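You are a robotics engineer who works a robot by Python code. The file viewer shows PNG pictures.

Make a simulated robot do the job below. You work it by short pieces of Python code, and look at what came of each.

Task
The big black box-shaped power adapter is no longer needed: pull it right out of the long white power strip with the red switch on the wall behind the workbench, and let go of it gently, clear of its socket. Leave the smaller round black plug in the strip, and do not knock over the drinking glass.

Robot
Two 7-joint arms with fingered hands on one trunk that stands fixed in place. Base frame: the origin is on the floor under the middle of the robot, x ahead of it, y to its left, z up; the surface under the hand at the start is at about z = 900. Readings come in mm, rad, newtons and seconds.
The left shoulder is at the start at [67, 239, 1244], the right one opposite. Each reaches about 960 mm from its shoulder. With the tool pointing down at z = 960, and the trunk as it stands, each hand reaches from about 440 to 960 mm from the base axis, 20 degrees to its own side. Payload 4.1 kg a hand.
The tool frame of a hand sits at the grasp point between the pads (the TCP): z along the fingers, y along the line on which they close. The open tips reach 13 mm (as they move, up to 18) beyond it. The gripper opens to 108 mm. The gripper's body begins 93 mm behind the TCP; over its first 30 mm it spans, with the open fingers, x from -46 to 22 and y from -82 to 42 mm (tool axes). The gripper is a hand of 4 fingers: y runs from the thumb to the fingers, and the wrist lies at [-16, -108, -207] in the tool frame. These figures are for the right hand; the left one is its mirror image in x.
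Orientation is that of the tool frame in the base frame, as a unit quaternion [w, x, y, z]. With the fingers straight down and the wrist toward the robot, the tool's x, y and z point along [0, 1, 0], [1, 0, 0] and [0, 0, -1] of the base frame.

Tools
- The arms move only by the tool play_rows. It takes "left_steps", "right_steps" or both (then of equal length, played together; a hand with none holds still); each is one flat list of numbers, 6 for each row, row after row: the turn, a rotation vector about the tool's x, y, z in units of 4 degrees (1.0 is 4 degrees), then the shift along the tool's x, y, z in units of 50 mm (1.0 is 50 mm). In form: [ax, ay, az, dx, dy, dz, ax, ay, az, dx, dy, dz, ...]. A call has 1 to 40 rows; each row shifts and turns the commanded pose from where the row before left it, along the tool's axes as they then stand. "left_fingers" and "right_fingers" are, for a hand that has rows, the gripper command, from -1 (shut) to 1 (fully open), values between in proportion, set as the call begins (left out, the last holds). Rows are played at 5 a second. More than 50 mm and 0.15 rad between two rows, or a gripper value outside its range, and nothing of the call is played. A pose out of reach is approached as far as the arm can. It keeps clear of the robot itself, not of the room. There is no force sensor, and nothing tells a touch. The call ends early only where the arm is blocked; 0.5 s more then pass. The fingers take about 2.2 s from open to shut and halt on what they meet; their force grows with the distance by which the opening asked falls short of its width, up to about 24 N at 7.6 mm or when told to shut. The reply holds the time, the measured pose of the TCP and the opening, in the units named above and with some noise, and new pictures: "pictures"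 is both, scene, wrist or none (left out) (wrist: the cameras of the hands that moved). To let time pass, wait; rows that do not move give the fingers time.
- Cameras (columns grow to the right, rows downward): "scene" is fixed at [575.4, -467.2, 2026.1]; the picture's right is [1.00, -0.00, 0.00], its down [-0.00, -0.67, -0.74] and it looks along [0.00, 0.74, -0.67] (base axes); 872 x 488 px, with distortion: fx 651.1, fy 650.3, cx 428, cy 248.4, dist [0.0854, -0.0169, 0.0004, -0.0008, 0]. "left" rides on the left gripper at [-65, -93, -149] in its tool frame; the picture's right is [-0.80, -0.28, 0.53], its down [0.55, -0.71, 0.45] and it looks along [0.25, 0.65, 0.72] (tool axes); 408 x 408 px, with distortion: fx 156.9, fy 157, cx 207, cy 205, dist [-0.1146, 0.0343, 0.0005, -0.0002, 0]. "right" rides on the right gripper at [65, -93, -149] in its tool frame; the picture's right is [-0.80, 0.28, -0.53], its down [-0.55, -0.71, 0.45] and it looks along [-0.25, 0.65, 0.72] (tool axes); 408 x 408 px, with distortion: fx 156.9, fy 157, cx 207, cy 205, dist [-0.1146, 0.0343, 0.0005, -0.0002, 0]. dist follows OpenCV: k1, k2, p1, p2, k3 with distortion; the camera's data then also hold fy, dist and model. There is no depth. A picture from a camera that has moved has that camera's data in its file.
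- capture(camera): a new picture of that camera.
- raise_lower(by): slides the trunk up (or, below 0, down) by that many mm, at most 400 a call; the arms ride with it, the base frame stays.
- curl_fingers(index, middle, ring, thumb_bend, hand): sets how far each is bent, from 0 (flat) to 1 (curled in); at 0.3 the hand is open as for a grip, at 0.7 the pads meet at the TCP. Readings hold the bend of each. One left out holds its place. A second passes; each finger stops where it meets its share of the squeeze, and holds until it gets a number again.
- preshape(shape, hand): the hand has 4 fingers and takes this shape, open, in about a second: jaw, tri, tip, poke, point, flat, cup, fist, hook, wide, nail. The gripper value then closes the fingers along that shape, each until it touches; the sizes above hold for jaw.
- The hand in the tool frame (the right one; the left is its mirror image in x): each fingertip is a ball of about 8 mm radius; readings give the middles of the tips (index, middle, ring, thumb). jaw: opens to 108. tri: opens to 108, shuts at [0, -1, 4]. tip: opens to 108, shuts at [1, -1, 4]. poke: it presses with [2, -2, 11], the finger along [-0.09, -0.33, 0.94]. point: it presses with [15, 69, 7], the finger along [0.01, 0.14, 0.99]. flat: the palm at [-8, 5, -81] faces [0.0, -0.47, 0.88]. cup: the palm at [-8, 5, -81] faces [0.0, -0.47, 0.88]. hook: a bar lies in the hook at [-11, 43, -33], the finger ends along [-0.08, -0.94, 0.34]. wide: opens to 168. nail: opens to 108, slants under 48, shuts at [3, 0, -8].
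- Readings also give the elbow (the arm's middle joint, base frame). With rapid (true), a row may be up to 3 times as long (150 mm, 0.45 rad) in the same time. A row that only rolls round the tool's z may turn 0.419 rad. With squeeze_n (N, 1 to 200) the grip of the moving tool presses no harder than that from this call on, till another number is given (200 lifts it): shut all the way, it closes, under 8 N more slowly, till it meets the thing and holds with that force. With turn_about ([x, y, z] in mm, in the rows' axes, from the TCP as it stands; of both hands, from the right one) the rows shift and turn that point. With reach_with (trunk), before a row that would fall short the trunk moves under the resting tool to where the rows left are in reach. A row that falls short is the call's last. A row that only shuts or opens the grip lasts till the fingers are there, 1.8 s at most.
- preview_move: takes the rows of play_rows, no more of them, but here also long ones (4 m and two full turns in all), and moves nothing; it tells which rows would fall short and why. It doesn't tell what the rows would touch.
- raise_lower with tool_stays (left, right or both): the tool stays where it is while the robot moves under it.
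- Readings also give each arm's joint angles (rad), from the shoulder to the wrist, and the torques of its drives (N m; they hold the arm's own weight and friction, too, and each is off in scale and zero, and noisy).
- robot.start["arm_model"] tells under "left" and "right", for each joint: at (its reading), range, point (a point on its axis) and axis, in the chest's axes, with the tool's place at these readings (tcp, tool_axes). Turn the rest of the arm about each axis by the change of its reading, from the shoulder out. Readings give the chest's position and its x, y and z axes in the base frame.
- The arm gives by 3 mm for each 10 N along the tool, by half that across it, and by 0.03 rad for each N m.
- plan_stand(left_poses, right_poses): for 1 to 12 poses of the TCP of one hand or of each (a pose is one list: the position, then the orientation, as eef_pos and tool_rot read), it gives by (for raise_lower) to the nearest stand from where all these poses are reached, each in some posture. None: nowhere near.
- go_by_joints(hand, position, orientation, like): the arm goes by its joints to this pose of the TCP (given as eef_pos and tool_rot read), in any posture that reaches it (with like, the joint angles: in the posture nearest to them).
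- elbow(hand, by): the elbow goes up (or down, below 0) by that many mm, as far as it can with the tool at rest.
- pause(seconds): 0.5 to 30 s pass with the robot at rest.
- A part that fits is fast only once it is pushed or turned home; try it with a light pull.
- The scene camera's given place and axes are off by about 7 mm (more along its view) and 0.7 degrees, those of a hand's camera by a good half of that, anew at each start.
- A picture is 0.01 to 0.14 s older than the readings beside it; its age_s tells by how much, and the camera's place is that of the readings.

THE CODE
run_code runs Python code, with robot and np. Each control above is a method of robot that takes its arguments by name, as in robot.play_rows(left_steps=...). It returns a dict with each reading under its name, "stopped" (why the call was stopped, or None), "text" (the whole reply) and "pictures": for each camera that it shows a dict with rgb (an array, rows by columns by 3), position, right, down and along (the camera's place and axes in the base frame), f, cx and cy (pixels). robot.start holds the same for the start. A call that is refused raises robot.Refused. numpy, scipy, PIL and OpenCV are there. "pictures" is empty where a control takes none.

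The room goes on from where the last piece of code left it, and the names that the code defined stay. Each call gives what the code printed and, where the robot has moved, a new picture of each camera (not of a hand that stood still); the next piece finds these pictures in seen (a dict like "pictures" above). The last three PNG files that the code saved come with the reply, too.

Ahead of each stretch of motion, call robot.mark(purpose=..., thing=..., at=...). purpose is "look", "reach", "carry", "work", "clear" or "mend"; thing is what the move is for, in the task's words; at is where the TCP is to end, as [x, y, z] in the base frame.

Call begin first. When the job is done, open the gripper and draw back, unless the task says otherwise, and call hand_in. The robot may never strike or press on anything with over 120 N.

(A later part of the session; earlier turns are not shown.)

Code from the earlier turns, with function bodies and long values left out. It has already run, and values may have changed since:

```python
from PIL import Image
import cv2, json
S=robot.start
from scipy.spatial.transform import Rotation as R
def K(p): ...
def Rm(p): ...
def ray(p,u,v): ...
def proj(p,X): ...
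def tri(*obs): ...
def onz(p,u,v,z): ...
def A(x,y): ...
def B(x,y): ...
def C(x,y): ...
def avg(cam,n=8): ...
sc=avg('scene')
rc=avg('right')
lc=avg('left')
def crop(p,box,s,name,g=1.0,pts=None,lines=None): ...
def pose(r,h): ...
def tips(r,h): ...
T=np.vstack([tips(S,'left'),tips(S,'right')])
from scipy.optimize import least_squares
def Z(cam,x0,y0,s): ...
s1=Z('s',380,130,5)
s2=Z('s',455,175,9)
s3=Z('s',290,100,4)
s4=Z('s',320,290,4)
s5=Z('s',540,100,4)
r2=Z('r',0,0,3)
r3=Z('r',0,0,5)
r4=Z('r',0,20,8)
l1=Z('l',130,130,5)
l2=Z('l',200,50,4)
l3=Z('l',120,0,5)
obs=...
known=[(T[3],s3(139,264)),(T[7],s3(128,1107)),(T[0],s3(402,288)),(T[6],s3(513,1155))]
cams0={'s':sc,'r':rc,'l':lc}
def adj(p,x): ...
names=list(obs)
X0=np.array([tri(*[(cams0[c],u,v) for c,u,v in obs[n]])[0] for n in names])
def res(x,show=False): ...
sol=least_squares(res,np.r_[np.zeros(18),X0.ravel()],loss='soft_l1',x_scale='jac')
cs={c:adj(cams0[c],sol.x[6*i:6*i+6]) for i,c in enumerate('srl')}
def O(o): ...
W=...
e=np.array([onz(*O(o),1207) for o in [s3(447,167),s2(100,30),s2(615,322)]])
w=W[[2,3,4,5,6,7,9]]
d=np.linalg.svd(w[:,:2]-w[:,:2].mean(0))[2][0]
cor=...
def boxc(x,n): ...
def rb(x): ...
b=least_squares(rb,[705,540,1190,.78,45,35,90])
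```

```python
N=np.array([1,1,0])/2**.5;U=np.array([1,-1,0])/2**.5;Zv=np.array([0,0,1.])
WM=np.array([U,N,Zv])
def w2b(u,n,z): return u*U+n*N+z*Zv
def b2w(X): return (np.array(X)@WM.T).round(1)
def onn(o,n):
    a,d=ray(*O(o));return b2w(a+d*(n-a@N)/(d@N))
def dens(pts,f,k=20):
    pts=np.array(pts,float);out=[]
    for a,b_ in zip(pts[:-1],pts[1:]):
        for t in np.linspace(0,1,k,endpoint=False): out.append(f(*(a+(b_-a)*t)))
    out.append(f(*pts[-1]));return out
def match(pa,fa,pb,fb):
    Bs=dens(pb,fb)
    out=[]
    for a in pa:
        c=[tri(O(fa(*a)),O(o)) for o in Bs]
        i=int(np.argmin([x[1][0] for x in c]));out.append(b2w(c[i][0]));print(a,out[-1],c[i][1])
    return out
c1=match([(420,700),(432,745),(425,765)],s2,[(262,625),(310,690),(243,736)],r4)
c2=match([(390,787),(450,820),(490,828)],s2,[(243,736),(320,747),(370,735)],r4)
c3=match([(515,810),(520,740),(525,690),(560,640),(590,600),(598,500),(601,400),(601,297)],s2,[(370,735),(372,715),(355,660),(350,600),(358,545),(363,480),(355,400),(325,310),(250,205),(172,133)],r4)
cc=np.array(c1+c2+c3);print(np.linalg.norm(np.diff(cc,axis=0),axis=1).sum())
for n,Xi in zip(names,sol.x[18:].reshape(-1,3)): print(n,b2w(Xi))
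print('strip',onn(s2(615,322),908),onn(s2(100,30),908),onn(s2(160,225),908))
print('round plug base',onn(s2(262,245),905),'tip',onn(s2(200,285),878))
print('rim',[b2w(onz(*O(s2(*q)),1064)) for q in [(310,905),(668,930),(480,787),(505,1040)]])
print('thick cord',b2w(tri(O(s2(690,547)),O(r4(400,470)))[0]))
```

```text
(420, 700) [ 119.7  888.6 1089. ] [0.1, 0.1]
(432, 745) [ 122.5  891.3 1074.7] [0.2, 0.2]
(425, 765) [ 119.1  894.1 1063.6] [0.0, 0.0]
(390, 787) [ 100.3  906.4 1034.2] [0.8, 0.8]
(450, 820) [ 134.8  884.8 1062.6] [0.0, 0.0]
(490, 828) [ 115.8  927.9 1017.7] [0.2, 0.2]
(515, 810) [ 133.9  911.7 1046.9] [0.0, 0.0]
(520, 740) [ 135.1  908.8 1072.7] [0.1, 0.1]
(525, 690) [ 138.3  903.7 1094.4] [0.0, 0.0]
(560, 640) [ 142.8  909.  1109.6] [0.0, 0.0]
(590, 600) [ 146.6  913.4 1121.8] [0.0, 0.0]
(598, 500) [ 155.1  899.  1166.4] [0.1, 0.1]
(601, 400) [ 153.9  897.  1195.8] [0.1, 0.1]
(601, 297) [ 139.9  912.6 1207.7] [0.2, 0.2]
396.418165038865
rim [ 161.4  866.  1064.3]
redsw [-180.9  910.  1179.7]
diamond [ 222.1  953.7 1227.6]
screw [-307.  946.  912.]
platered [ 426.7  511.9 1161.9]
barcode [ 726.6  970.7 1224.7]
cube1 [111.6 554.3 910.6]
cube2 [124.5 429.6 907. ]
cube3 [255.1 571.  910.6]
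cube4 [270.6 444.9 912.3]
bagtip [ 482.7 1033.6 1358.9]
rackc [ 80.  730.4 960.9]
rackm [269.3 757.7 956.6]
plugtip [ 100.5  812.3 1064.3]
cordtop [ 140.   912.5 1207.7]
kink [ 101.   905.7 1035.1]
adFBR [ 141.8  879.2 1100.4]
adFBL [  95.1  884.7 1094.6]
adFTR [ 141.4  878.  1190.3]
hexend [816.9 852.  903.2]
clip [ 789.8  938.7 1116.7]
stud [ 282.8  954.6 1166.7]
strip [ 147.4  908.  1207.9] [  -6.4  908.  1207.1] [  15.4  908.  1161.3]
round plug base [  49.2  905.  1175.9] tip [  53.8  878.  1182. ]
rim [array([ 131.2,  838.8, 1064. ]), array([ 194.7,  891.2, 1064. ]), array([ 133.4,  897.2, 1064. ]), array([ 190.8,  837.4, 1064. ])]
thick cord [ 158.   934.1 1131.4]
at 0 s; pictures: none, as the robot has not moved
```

```python
ls=[(340,360),(352,400),(362,445),(385,490),(405,545),(402,585),(415,610),(440,620),(478,628),(492,690),(508,750),(510,795),(495,820)]
th=match([(470,400),(450,435),(410,470),(390,505),(382,545),(360,577),(320,592),(293,620),(285,680),(275,725),(255,735),(160,725),(70,710),(20,680)],s1,ls,l1)
print('bench things',[b2w(onz(*O(o),905)) for o in [s1(510,770),s1(290,655),s1(480,797),s1(400,735),s1(620,830),s3(392,640),s3(240,742),l2(375,930),l2(385,1030),l2(610,1055),l2(580,930),l2(228,1030)]])
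def quat(M):
    q=R.from_matrix(M).as_quat();return [float(q[3]),float(q[0]),float(q[1]),float(q[2])]
def rows_to(p,M,p1,M1,n=None,step=40,ang=0.13,ease=False):
    rv=R.from_matrix(M.T@M1).as_rotvec()
    if n is None: n=int(max(1,np.ceil(np.linalg.norm(p1-p)/step),np.ceil(np.linalg.norm(rv)/ang)))
    return path_rows(p,M,[(p+(p1-p)*t,M@R.from_rotvec(rv*t).as_matrix()) for t in np.arange(1,n+1)/n])
def path_rows(p,M,path):
    out=[]
    for p1,M1 in path:
        out+=list(R.from_matrix(M.T@M1).as_rotvec()/np.radians(4))+list(M.T@(p1-p)/50)
        p,M=p1,M1
    return [float(x) for x in out]
p0,M0=pose(S,'left')
MG=np.array([Zv,U,N]).T
ME=np.array([-U,N,-Zv]).T
pre=w2b(119,790,1160);g=w2b(119,890,1160);out=w2b(110,830,1165);end=w2b(20,855,930)
rows=rows_to(p0,M0,pre,MG)+rows_to(pre,MG,g,MG)+rows_to(g,MG,out,MG)+rows_to(out,MG,end,ME)
print(len(rows)/6, b2w(p0))
print(robot.preview_move(left_steps=rows)['text'])
```

```text
(470, 400) [  43.3  877.  1161.1] [5.8, 5.8]
(450, 435) [  38.9  874.5 1147.5] [0.0, 0.0]
(410, 470) [  15.   877.2 1112. ] [0.1, 0.1]
(390, 505) [   1.8  880.1 1082.3] [0.0, 0.0]
(382, 545) [  -9.   887.6 1046.9] [0.2, 0.2]
(360, 577) [ -24.   890.5 1016.2] [0.2, 0.2]
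(320, 592) [-55.8 897.5 981.6] [0.2, 0.2]
(293, 620) [-68.1 891.9 958.8] [0.0, 0.0]
(285, 680) [-66.8 885.9 924.1] [0.4, 0.4]
(275, 725) [-63.  874.6 903.2] [0.3, 0.3]
(255, 735) [-70.6 869.1 895.2] [0.2, 0.2]
(160, 725) [-109.9  841.7  893.3] [0.2, 0.2]
(70, 710) [-144.7  813.9  898.8] [0.2, 0.2]
(20, 680) [-159.5  795.9  921.6] [0.0, 0.0]
bench things [array([ 39.4, 931.9, 905. ]), array([-91.2, 914.1, 905. ]), array([ 41.3, 908.3, 905. ]), array([-14.1, 911.8, 905. ]), array([102.1, 939. , 905. ]), array([-181.7,  828.3,  905. ]), array([-180.1,  704.3,  905. ]), array([-71.6, 619.4, 905. ]), array([-134.9,  598.5,  905. ]), array([-94.2, 480.1, 905. ]), array([-27.3, 499.8, 905. ]), array([-182.3,  702.7,  905. ])]
36.0 [ -66.1  672.8 1321.4]
every row is in reach
left fingertips at the last pose, as now bent (base frame): [[666.0, 626.0, 927.0], [653.0, 640.0, 927.0], [640.0, 653.0, 931.0], [568.0, 551.0, 929.0]]
at 0 s; pictures: scene
```

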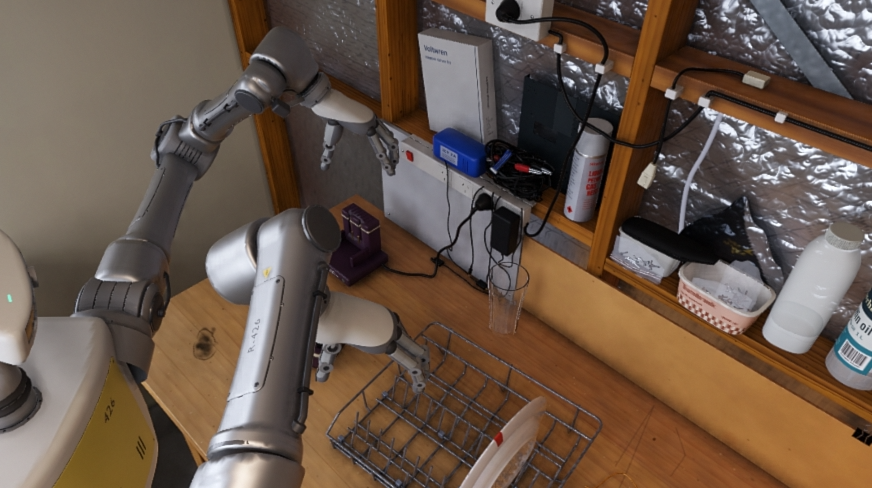

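```python
def smooth_rows(p,M,p1,M1,step=40,ang=0.135,nmin=3):
    rv=R.from_matrix(M.T@M1).as_rotvec()
    n=int(max(1,np.ceil(np.linalg.norm(p1-p)/step),np.ceil(np.linalg.norm(rv)/ang)))
    w=np.r_[0.4,0.75,np.ones(max(n-2,0)),0.75,0.4] if n>=2 else np.array([.5,1,.5])
    ts=np.cumsum(w)/w.sum()
    return path_rows(p,M,[(p+(p1-p)*t,M@R.from_rotvec(rv*t).as_matrix()) for t in ts])
def show(r):
    p,M=pose(r,'left')
    print('stopped',r['stopped'],'t',r['time_s'],'tcp(w)',b2w(p),'width',r['left_gripper_width'])
    print('axes(w)',(WM@M).T.round(3).tolist())
    print('tips(w)',b2w(tips(r,'left')).tolist(),'tool',r['left_fingertips'])
    print('q',r['left_joint angles'],'tau',r['left_joint torques'],'elbow',r['left_elbow'],'chest',r['chest position'])
pre=w2b(119,815,1157)
robot.mark(purpose='reach',thing='big black power adapter',at=[float(x) for x in pre])
rows=smooth_rows(p0,M0,pre,MG)
r=robot.play_rows(left_steps=rows,left_fingers=0.3)
show(r)
cmd=(pre,MG)
def cam_s(n=6):
    return adj(avg('scene',n),sol.x[:6])
ML0=M0
def cam_l(r,n=6):
    p=avg('left',n);M=pose(r,'left')[1];T_=M@ML0.T
    return adj(p,np.r_[T_@sol.x[12:15],T_@sol.x[15:18]])
sA=cam_s();lA=cam_l(r)
def boxlines(u0,u1,n0,n1,z0,z1):
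    L=[]
    for n in (n0,n1): L.append([w2b(u0,n,z0),w2b(u1,n,z0),w2b(u1,n,z1),w2b(u0,n,z1),w2b(u0,n,z0)])
    for u in (u0,u1):
        for z in (z0,z1): L.append([w2b(u,n0,z),w2b(u,n1,z)])
    return L
BL=boxlines(96,142,879,908,1099,1190)
crop(sA,(400,150,560,340),6,'a.png',0.6,pts=tips(r,'left'),lines=BL)
crop(lA,(80,80,330,330),4,'b.png',0.6,pts=tips(r,'left'),lines=BL)
```

```text
stopped None t 4.1 tcp(w) [ 117.2  812.4 1157.6] width 72.0
axes(w) [[-0.002, -0.002, 1.0], [1.0, 0.003, 0.002], [-0.003, 1.0, 0.002]]
tips(w) [[160.6, 816.3, 1148.7], [159.9, 816.3, 1167.5], [160.2, 812.1, 1184.9], [73.7, 814.9, 1162.8]] tool [[-9.0, 43.4, 3.8], [9.8, 42.8, 3.8], [27.2, 43.1, -0.4], [5.3, -43.4, 2.6]]
q [-1.007, 2.395, 0.269, 1.95, -0.555, -1.089, 1.253] tau [13.71, 2.53, 5.66, -2.69, 0.07, -1.16, 0.12] elbow [236.4, 524.7, 1423.9] chest [4.8, 0.8, 1242.6]
at 4 s; pictures: scene, left, a.png, b.png
```

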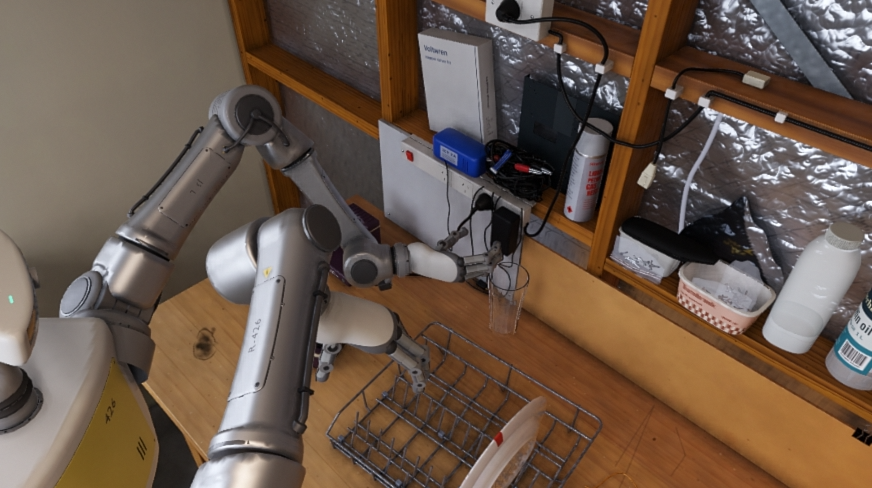

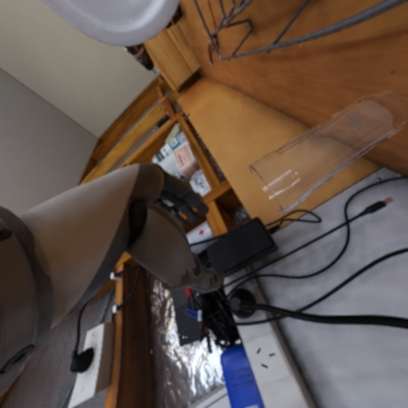

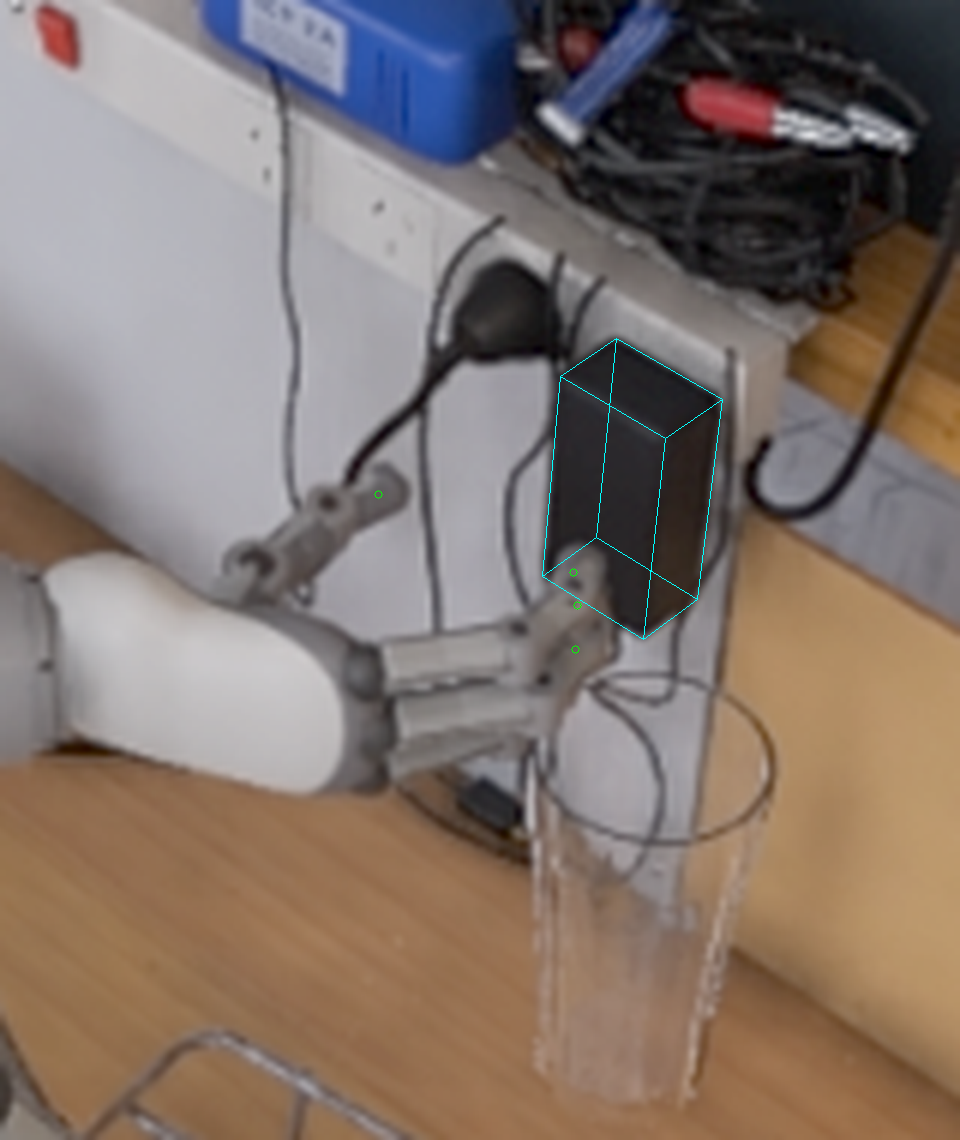

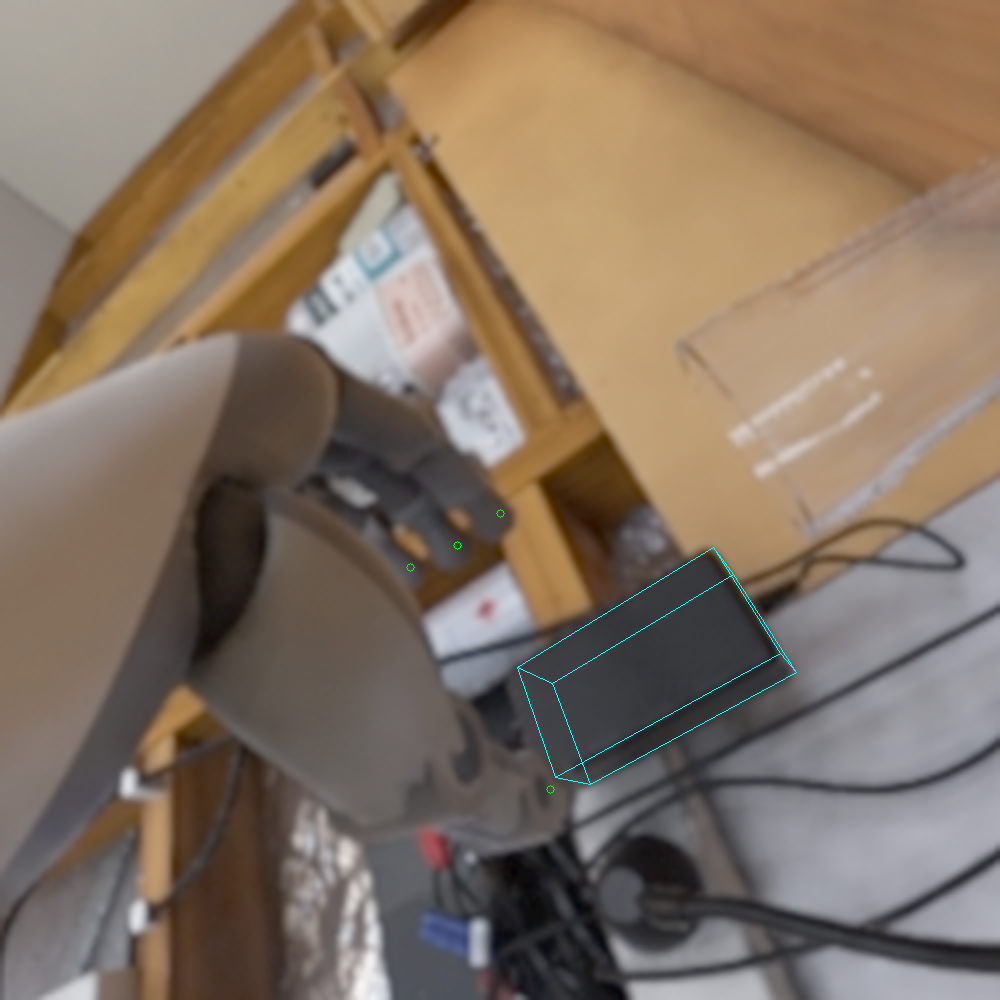

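```python
def wallview(p,n,u0,u1,z0,z1,s,name,g=0.6,lines=None):
    uu,zz=np.meshgrid(np.arange(u0,u1,1/s),np.arange(z1,z0,-1/s))
    X=uu[...,None]*U+n*N+zz[...,None]*Zv
    q=proj(p,X.reshape(-1,3)).reshape(*uu.shape,2).astype(np.float32)
    a=(255*(p['rgb']/255.)**g).astype(np.uint8)
    im=cv2.remap(a,q[...,0],q[...,1],cv2.INTER_CUBIC)
    for u in range(int(np.ceil(u0/50))*50,u1,50):
        cv2.line(im,(int((u-u0)*s),0),(int((u-u0)*s),10),(0,255,0),1);cv2.putText(im,str(u),(int((u-u0)*s)+2,22),0,.45,(0,255,0))
    for z in range(int(np.ceil(z0/50))*50,z1,50):
        cv2.line(im,(0,int((z1-z)*s)),(10,int((z1-z)*s)),(0,255,0),1);cv2.putText(im,str(z),(12,int((z1-z)*s)+4),0,.45,(0,255,0))
    Image.fromarray(im).save(name)
wallview(lA,900,-80,240,880,1240,3,'a.png')
wallview(cs['s'],900,-80,240,880,1240,3,'b.png')
crop(lA,(200,170,408,360),5,'c.png',0.55)
```

```text
at 4 s; pictures: a.png, b.png, c.png
```

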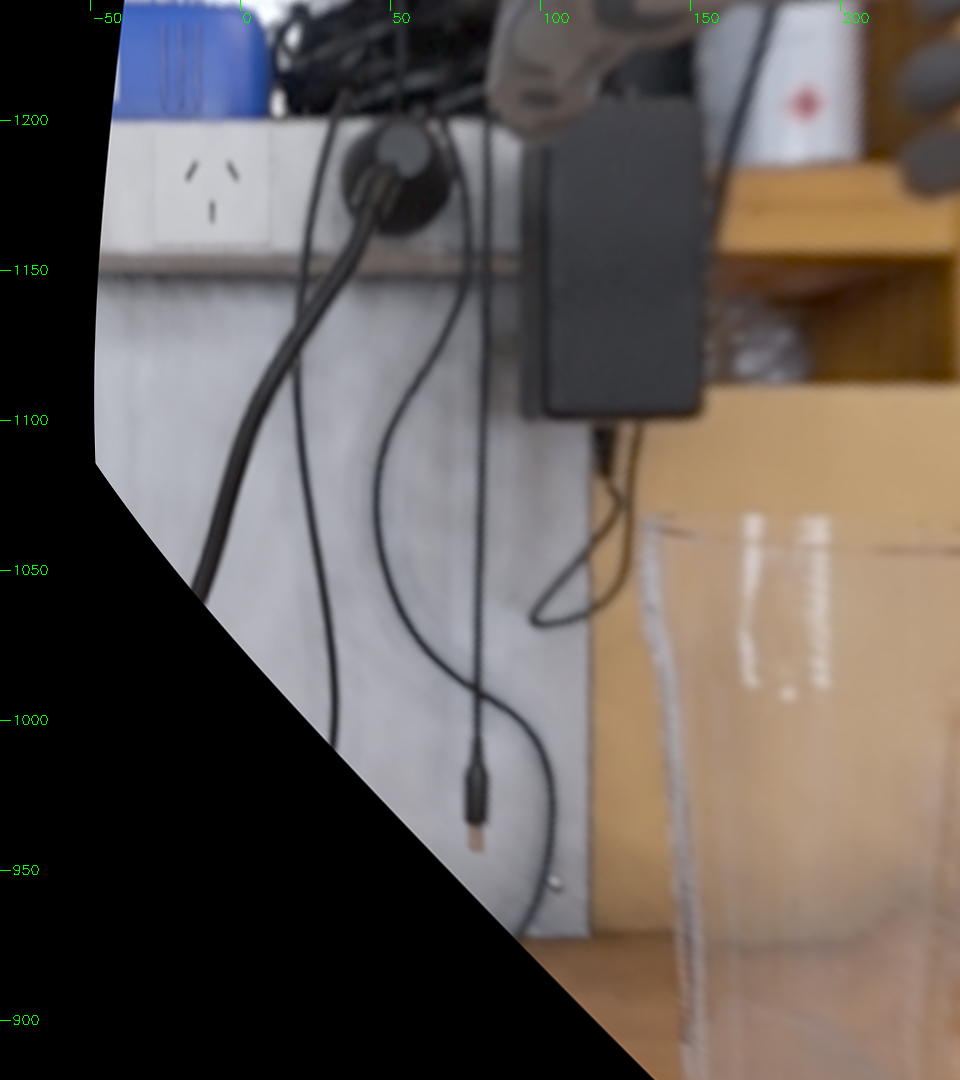

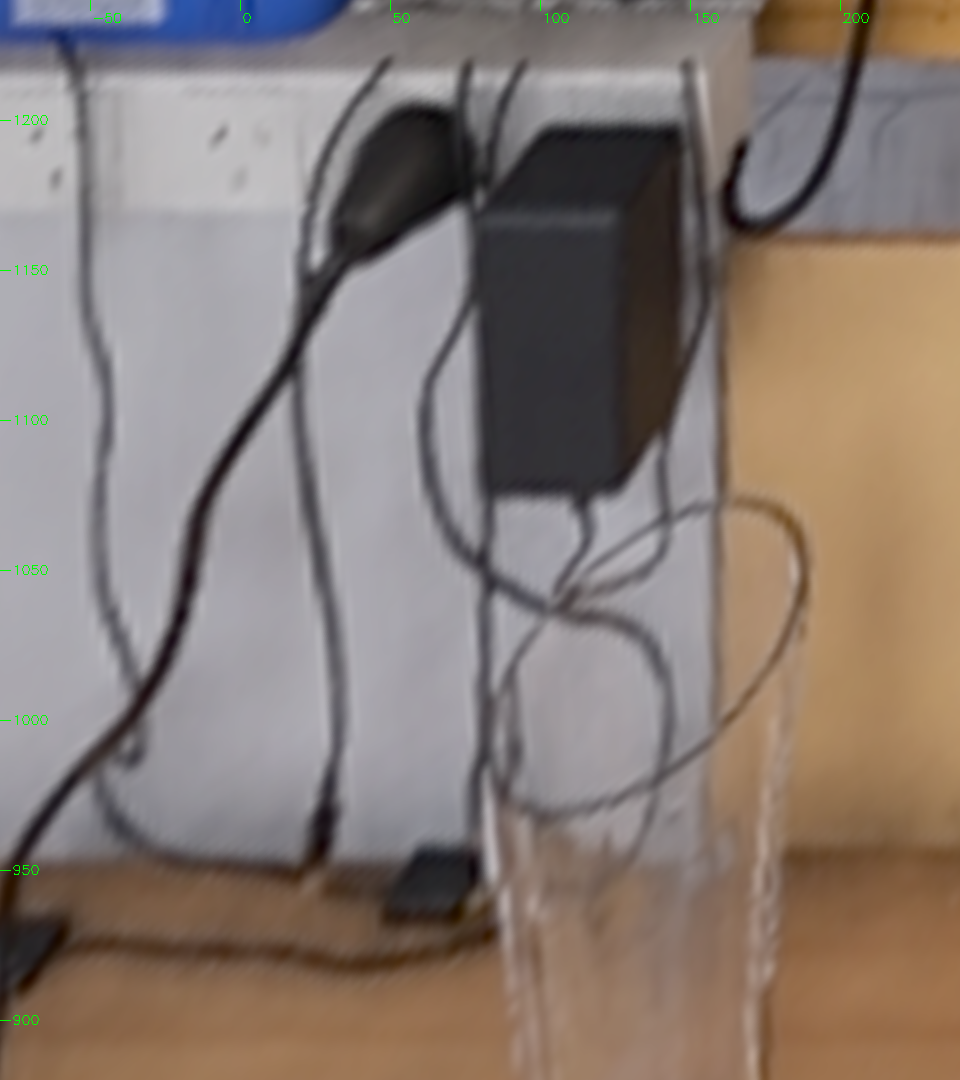

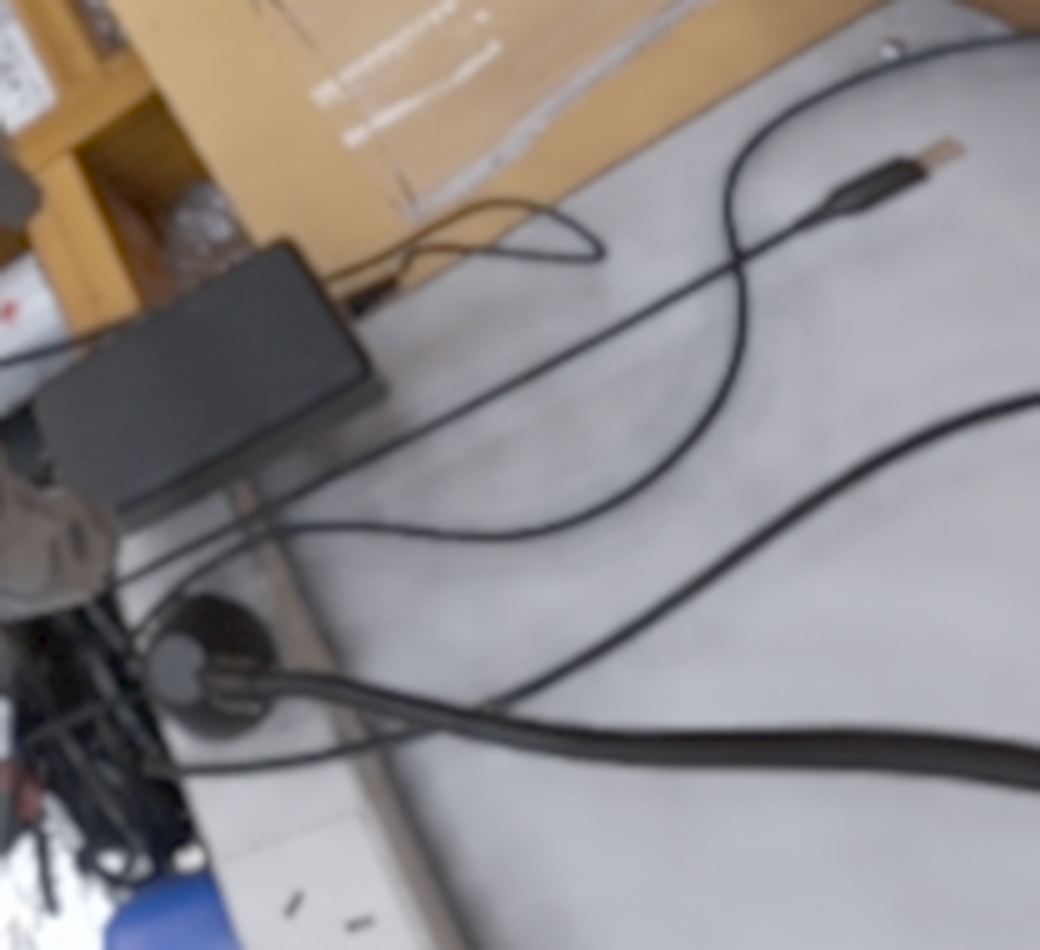

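```python
pm,Mm=pose(r,'left')
g=w2b(118.5,885,1159)
robot.mark(purpose='reach',thing='big black power adapter',at=[float(x) for x in g])
d=g-pm
rows=path_rows(pm,MG,[(pm+d*t,MG) for t in (0.2,0.48,0.74,0.92,1.0)])
r=robot.play_rows(left_steps=rows,left_fingers=0.12)
show(r)
sB=cam_s();lB=cam_l(r)
BL=boxlines(96,142,877,909,1100,1192)
crop(sB,(440,160,560,300),8,'a.png',0.55,pts=tips(r,'left'),lines=BL)
crop(lB,(130,130,350,380),4,'b.png',0.5,pts=tips(r,'left'),lines=BL)
```

```text
stopped None t 5.5 tcp(w) [ 118.2  886.5 1159.5] width 59.9
axes(w) [[-0.002, -0.002, 1.0], [1.0, 0.003, 0.002], [-0.003, 1.0, 0.002]]
tips(w) [[156.7, 890.0, 1150.8], [155.6, 890.9, 1169.2], [157.3, 886.5, 1186.7], [80.0, 889.8, 1162.5]] tool [[-8.8, 38.5, 3.4], [9.6, 37.5, 4.3], [27.1, 39.2, 0.0], [3.1, -38.1, 3.4]]
q [-1.091, 2.435, 0.316, 1.679, -0.628, -0.925, 1.428] tau [15.52, 2.28, 5.91, -3.58, 0.45, -1.31, 0.02] elbow [254.5, 518.5, 1415.2] chest [5.1, 1.0, 1242.6]
at 6 s; pictures: scene, left, a.png, b.png
```

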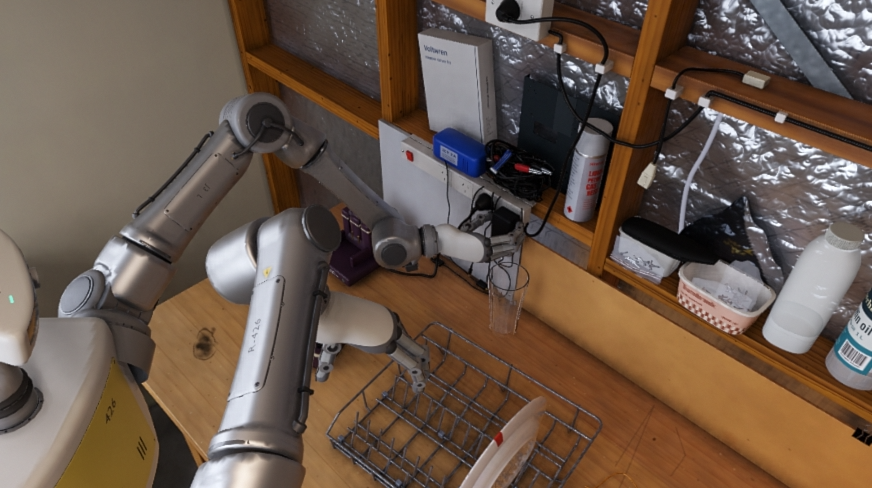

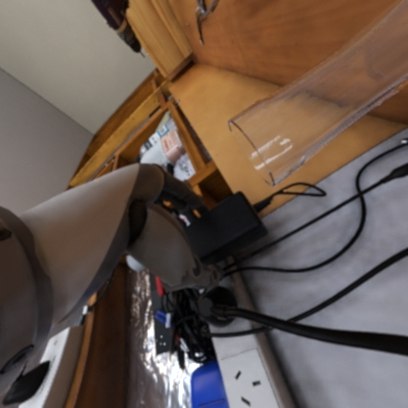

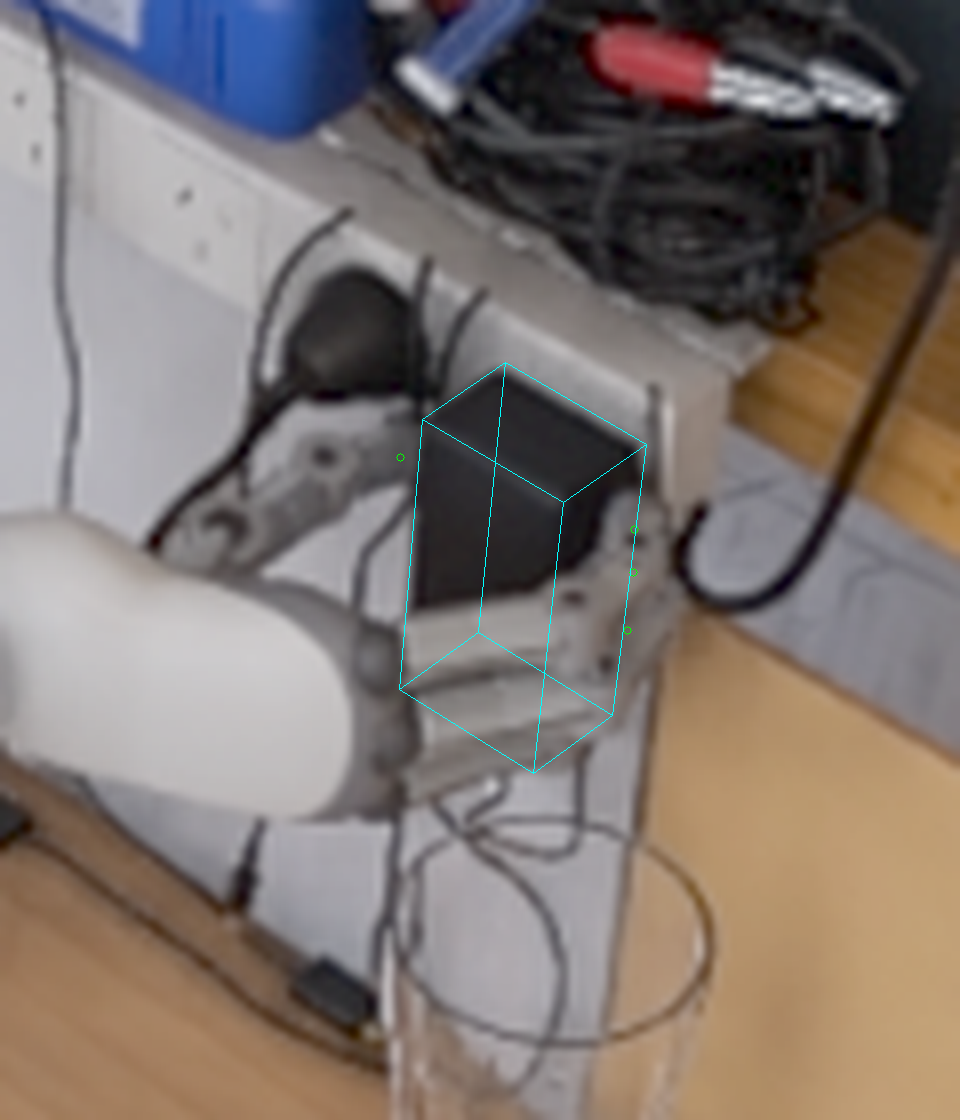

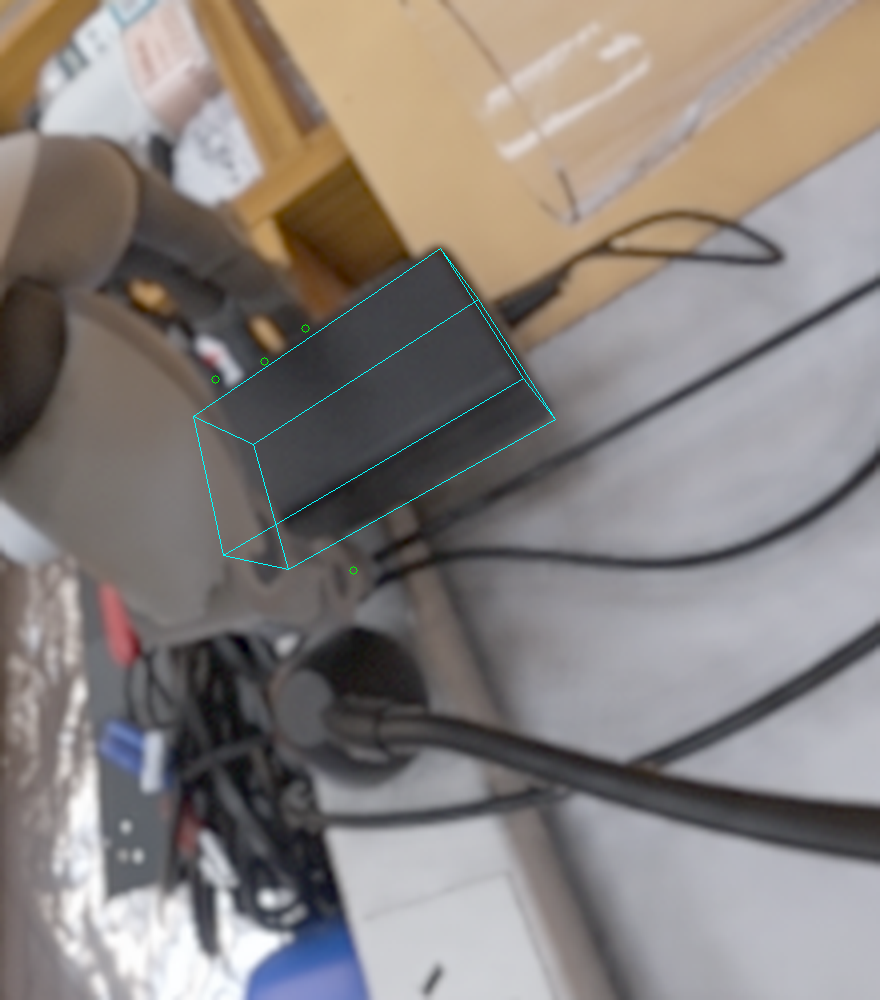

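```python
r=robot.play_rows(left_steps=[0.0]*6,left_fingers=-1)
show(r);print(r['left_bend'])
rG=r
sC=cam_s();lC=cam_l(r)
crop(sC,(440,160,560,300),8,'a.png',0.55,pts=tips(r,'left'))
crop(lC,(130,130,350,380),4,'b.png',0.5,pts=tips(r,'left'))
```

```text
stopped None t 6.6 tcp(w) [ 118.6  886.2 1159.6] width 45.1
axes(w) [[-0.002, -0.002, 1.0], [1.0, 0.003, 0.002], [-0.003, 1.0, 0.002]]
tips(w) [[148.4, 890.8, 1150.7], [149.0, 890.2, 1168.4], [147.9, 886.0, 1186.3], [87.8, 889.7, 1162.8]] tool [[-9.0, 29.8, 4.5], [8.7, 30.4, 3.9], [26.6, 29.4, -0.2], [3.3, -30.8, 3.6]]
q [-1.091, 2.435, 0.316, 1.679, -0.628, -0.925, 1.426] tau [15.02, 1.79, 5.34, -3.69, 0.61, -1.18, 0.11] elbow [254.5, 518.5, 1415.2] chest [5.2, 0.8, 1242.6]
[0.54, 0.53, 0.54, 0.53]
at 7 s; pictures: scene, left, a.png, b.png
```

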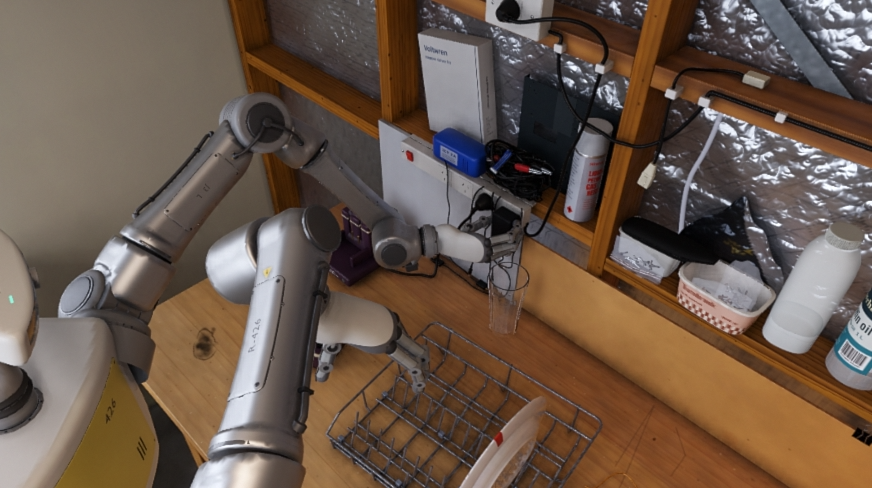

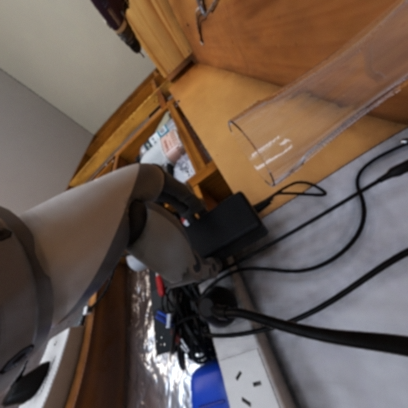

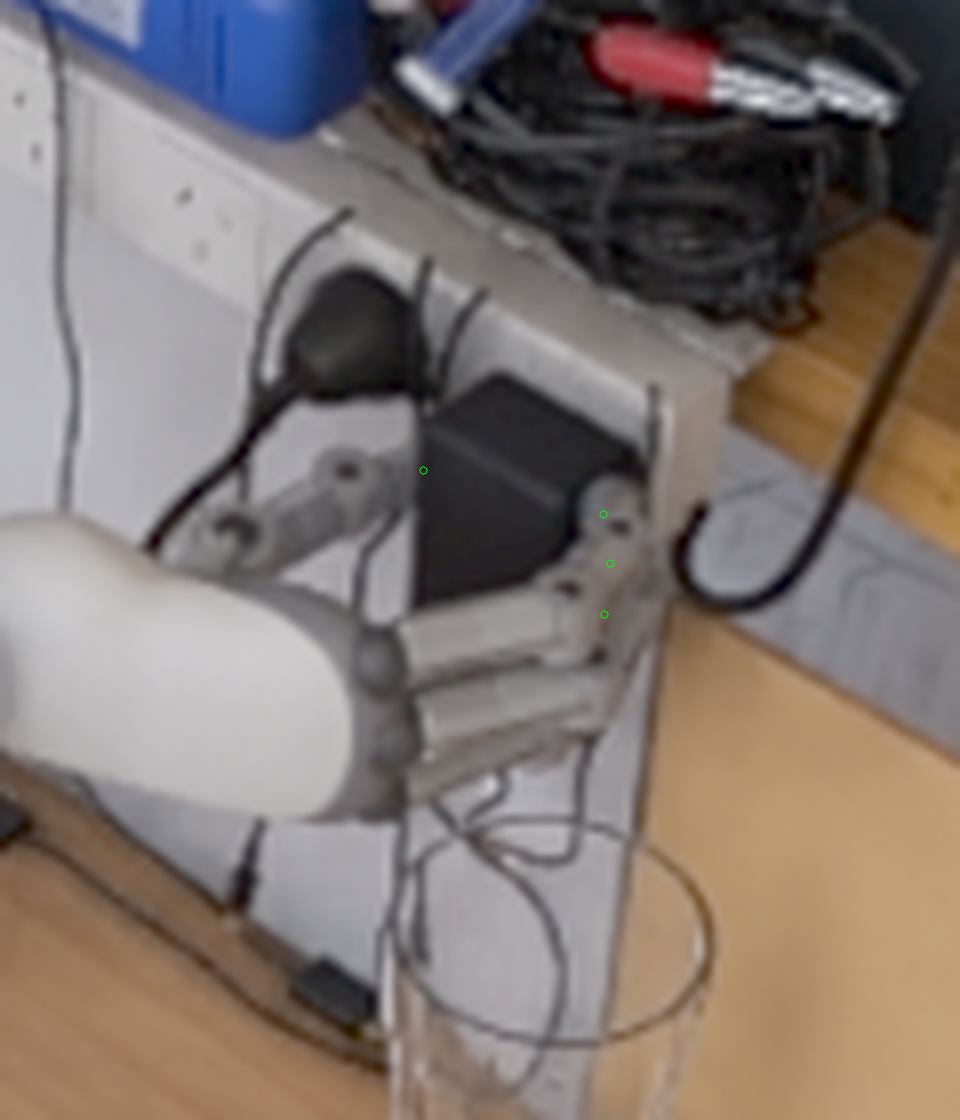

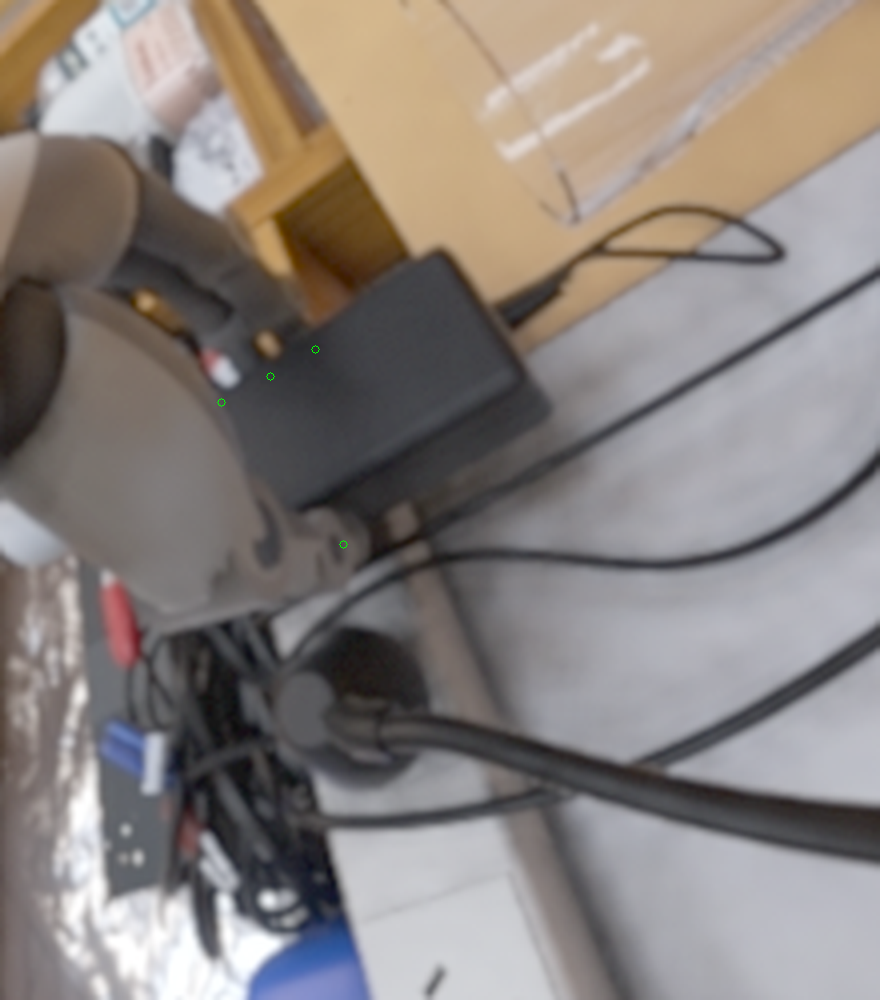

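```python
pm,Mm=pose(r,'left')
robot.mark(purpose='work',thing='big black power adapter',at=[float(x) for x in pm-34*N])
rows=path_rows(pm,MG,[(pm-N*t,MG) for t in (2,5,9,13,17,21,26,31,34)])
r=robot.play_rows(left_steps=rows)
show(r);print(r['left_bend'])
sD=cam_s();lD=cam_l(r)
crop(sD,(440,160,560,300),8,'a.png',0.55,pts=tips(r,'left'))
crop(lD,(130,130,350,380),4,'b.png',0.5,pts=tips(r,'left'))
wallview(lD,890,-80,240,880,1240,3,'c.png')
```

```text
stopped None t 9.1 tcp(w) [ 120.1  851.2 1159.1] width 37.7
axes(w) [[-0.001, 0.001, 1.0], [1.0, -0.004, 0.001], [0.004, 1.0, -0.001]]
tips(w) [[149.0, 856.2, 1149.7], [149.2, 856.8, 1169.0], [149.4, 850.9, 1185.7], [89.3, 854.9, 1162.4]] tool [[-9.4, 28.9, 5.1], [9.9, 29.1, 5.7], [26.6, 29.4, -0.2], [3.3, -30.8, 3.6]]
q [-1.045, 2.41, 0.291, 1.81, -0.599, -0.995, 1.344] tau [14.89, 2.81, 6.06, -3.66, 0.21, -1.64, 0.12] elbow [243.6, 522.2, 1422.1] chest [3.9, 3.0, 1244.1]
[0.54, 0.54, 0.54, 0.55]
at 9 s; pictures: scene, left, a.png, b.png, c.png
```

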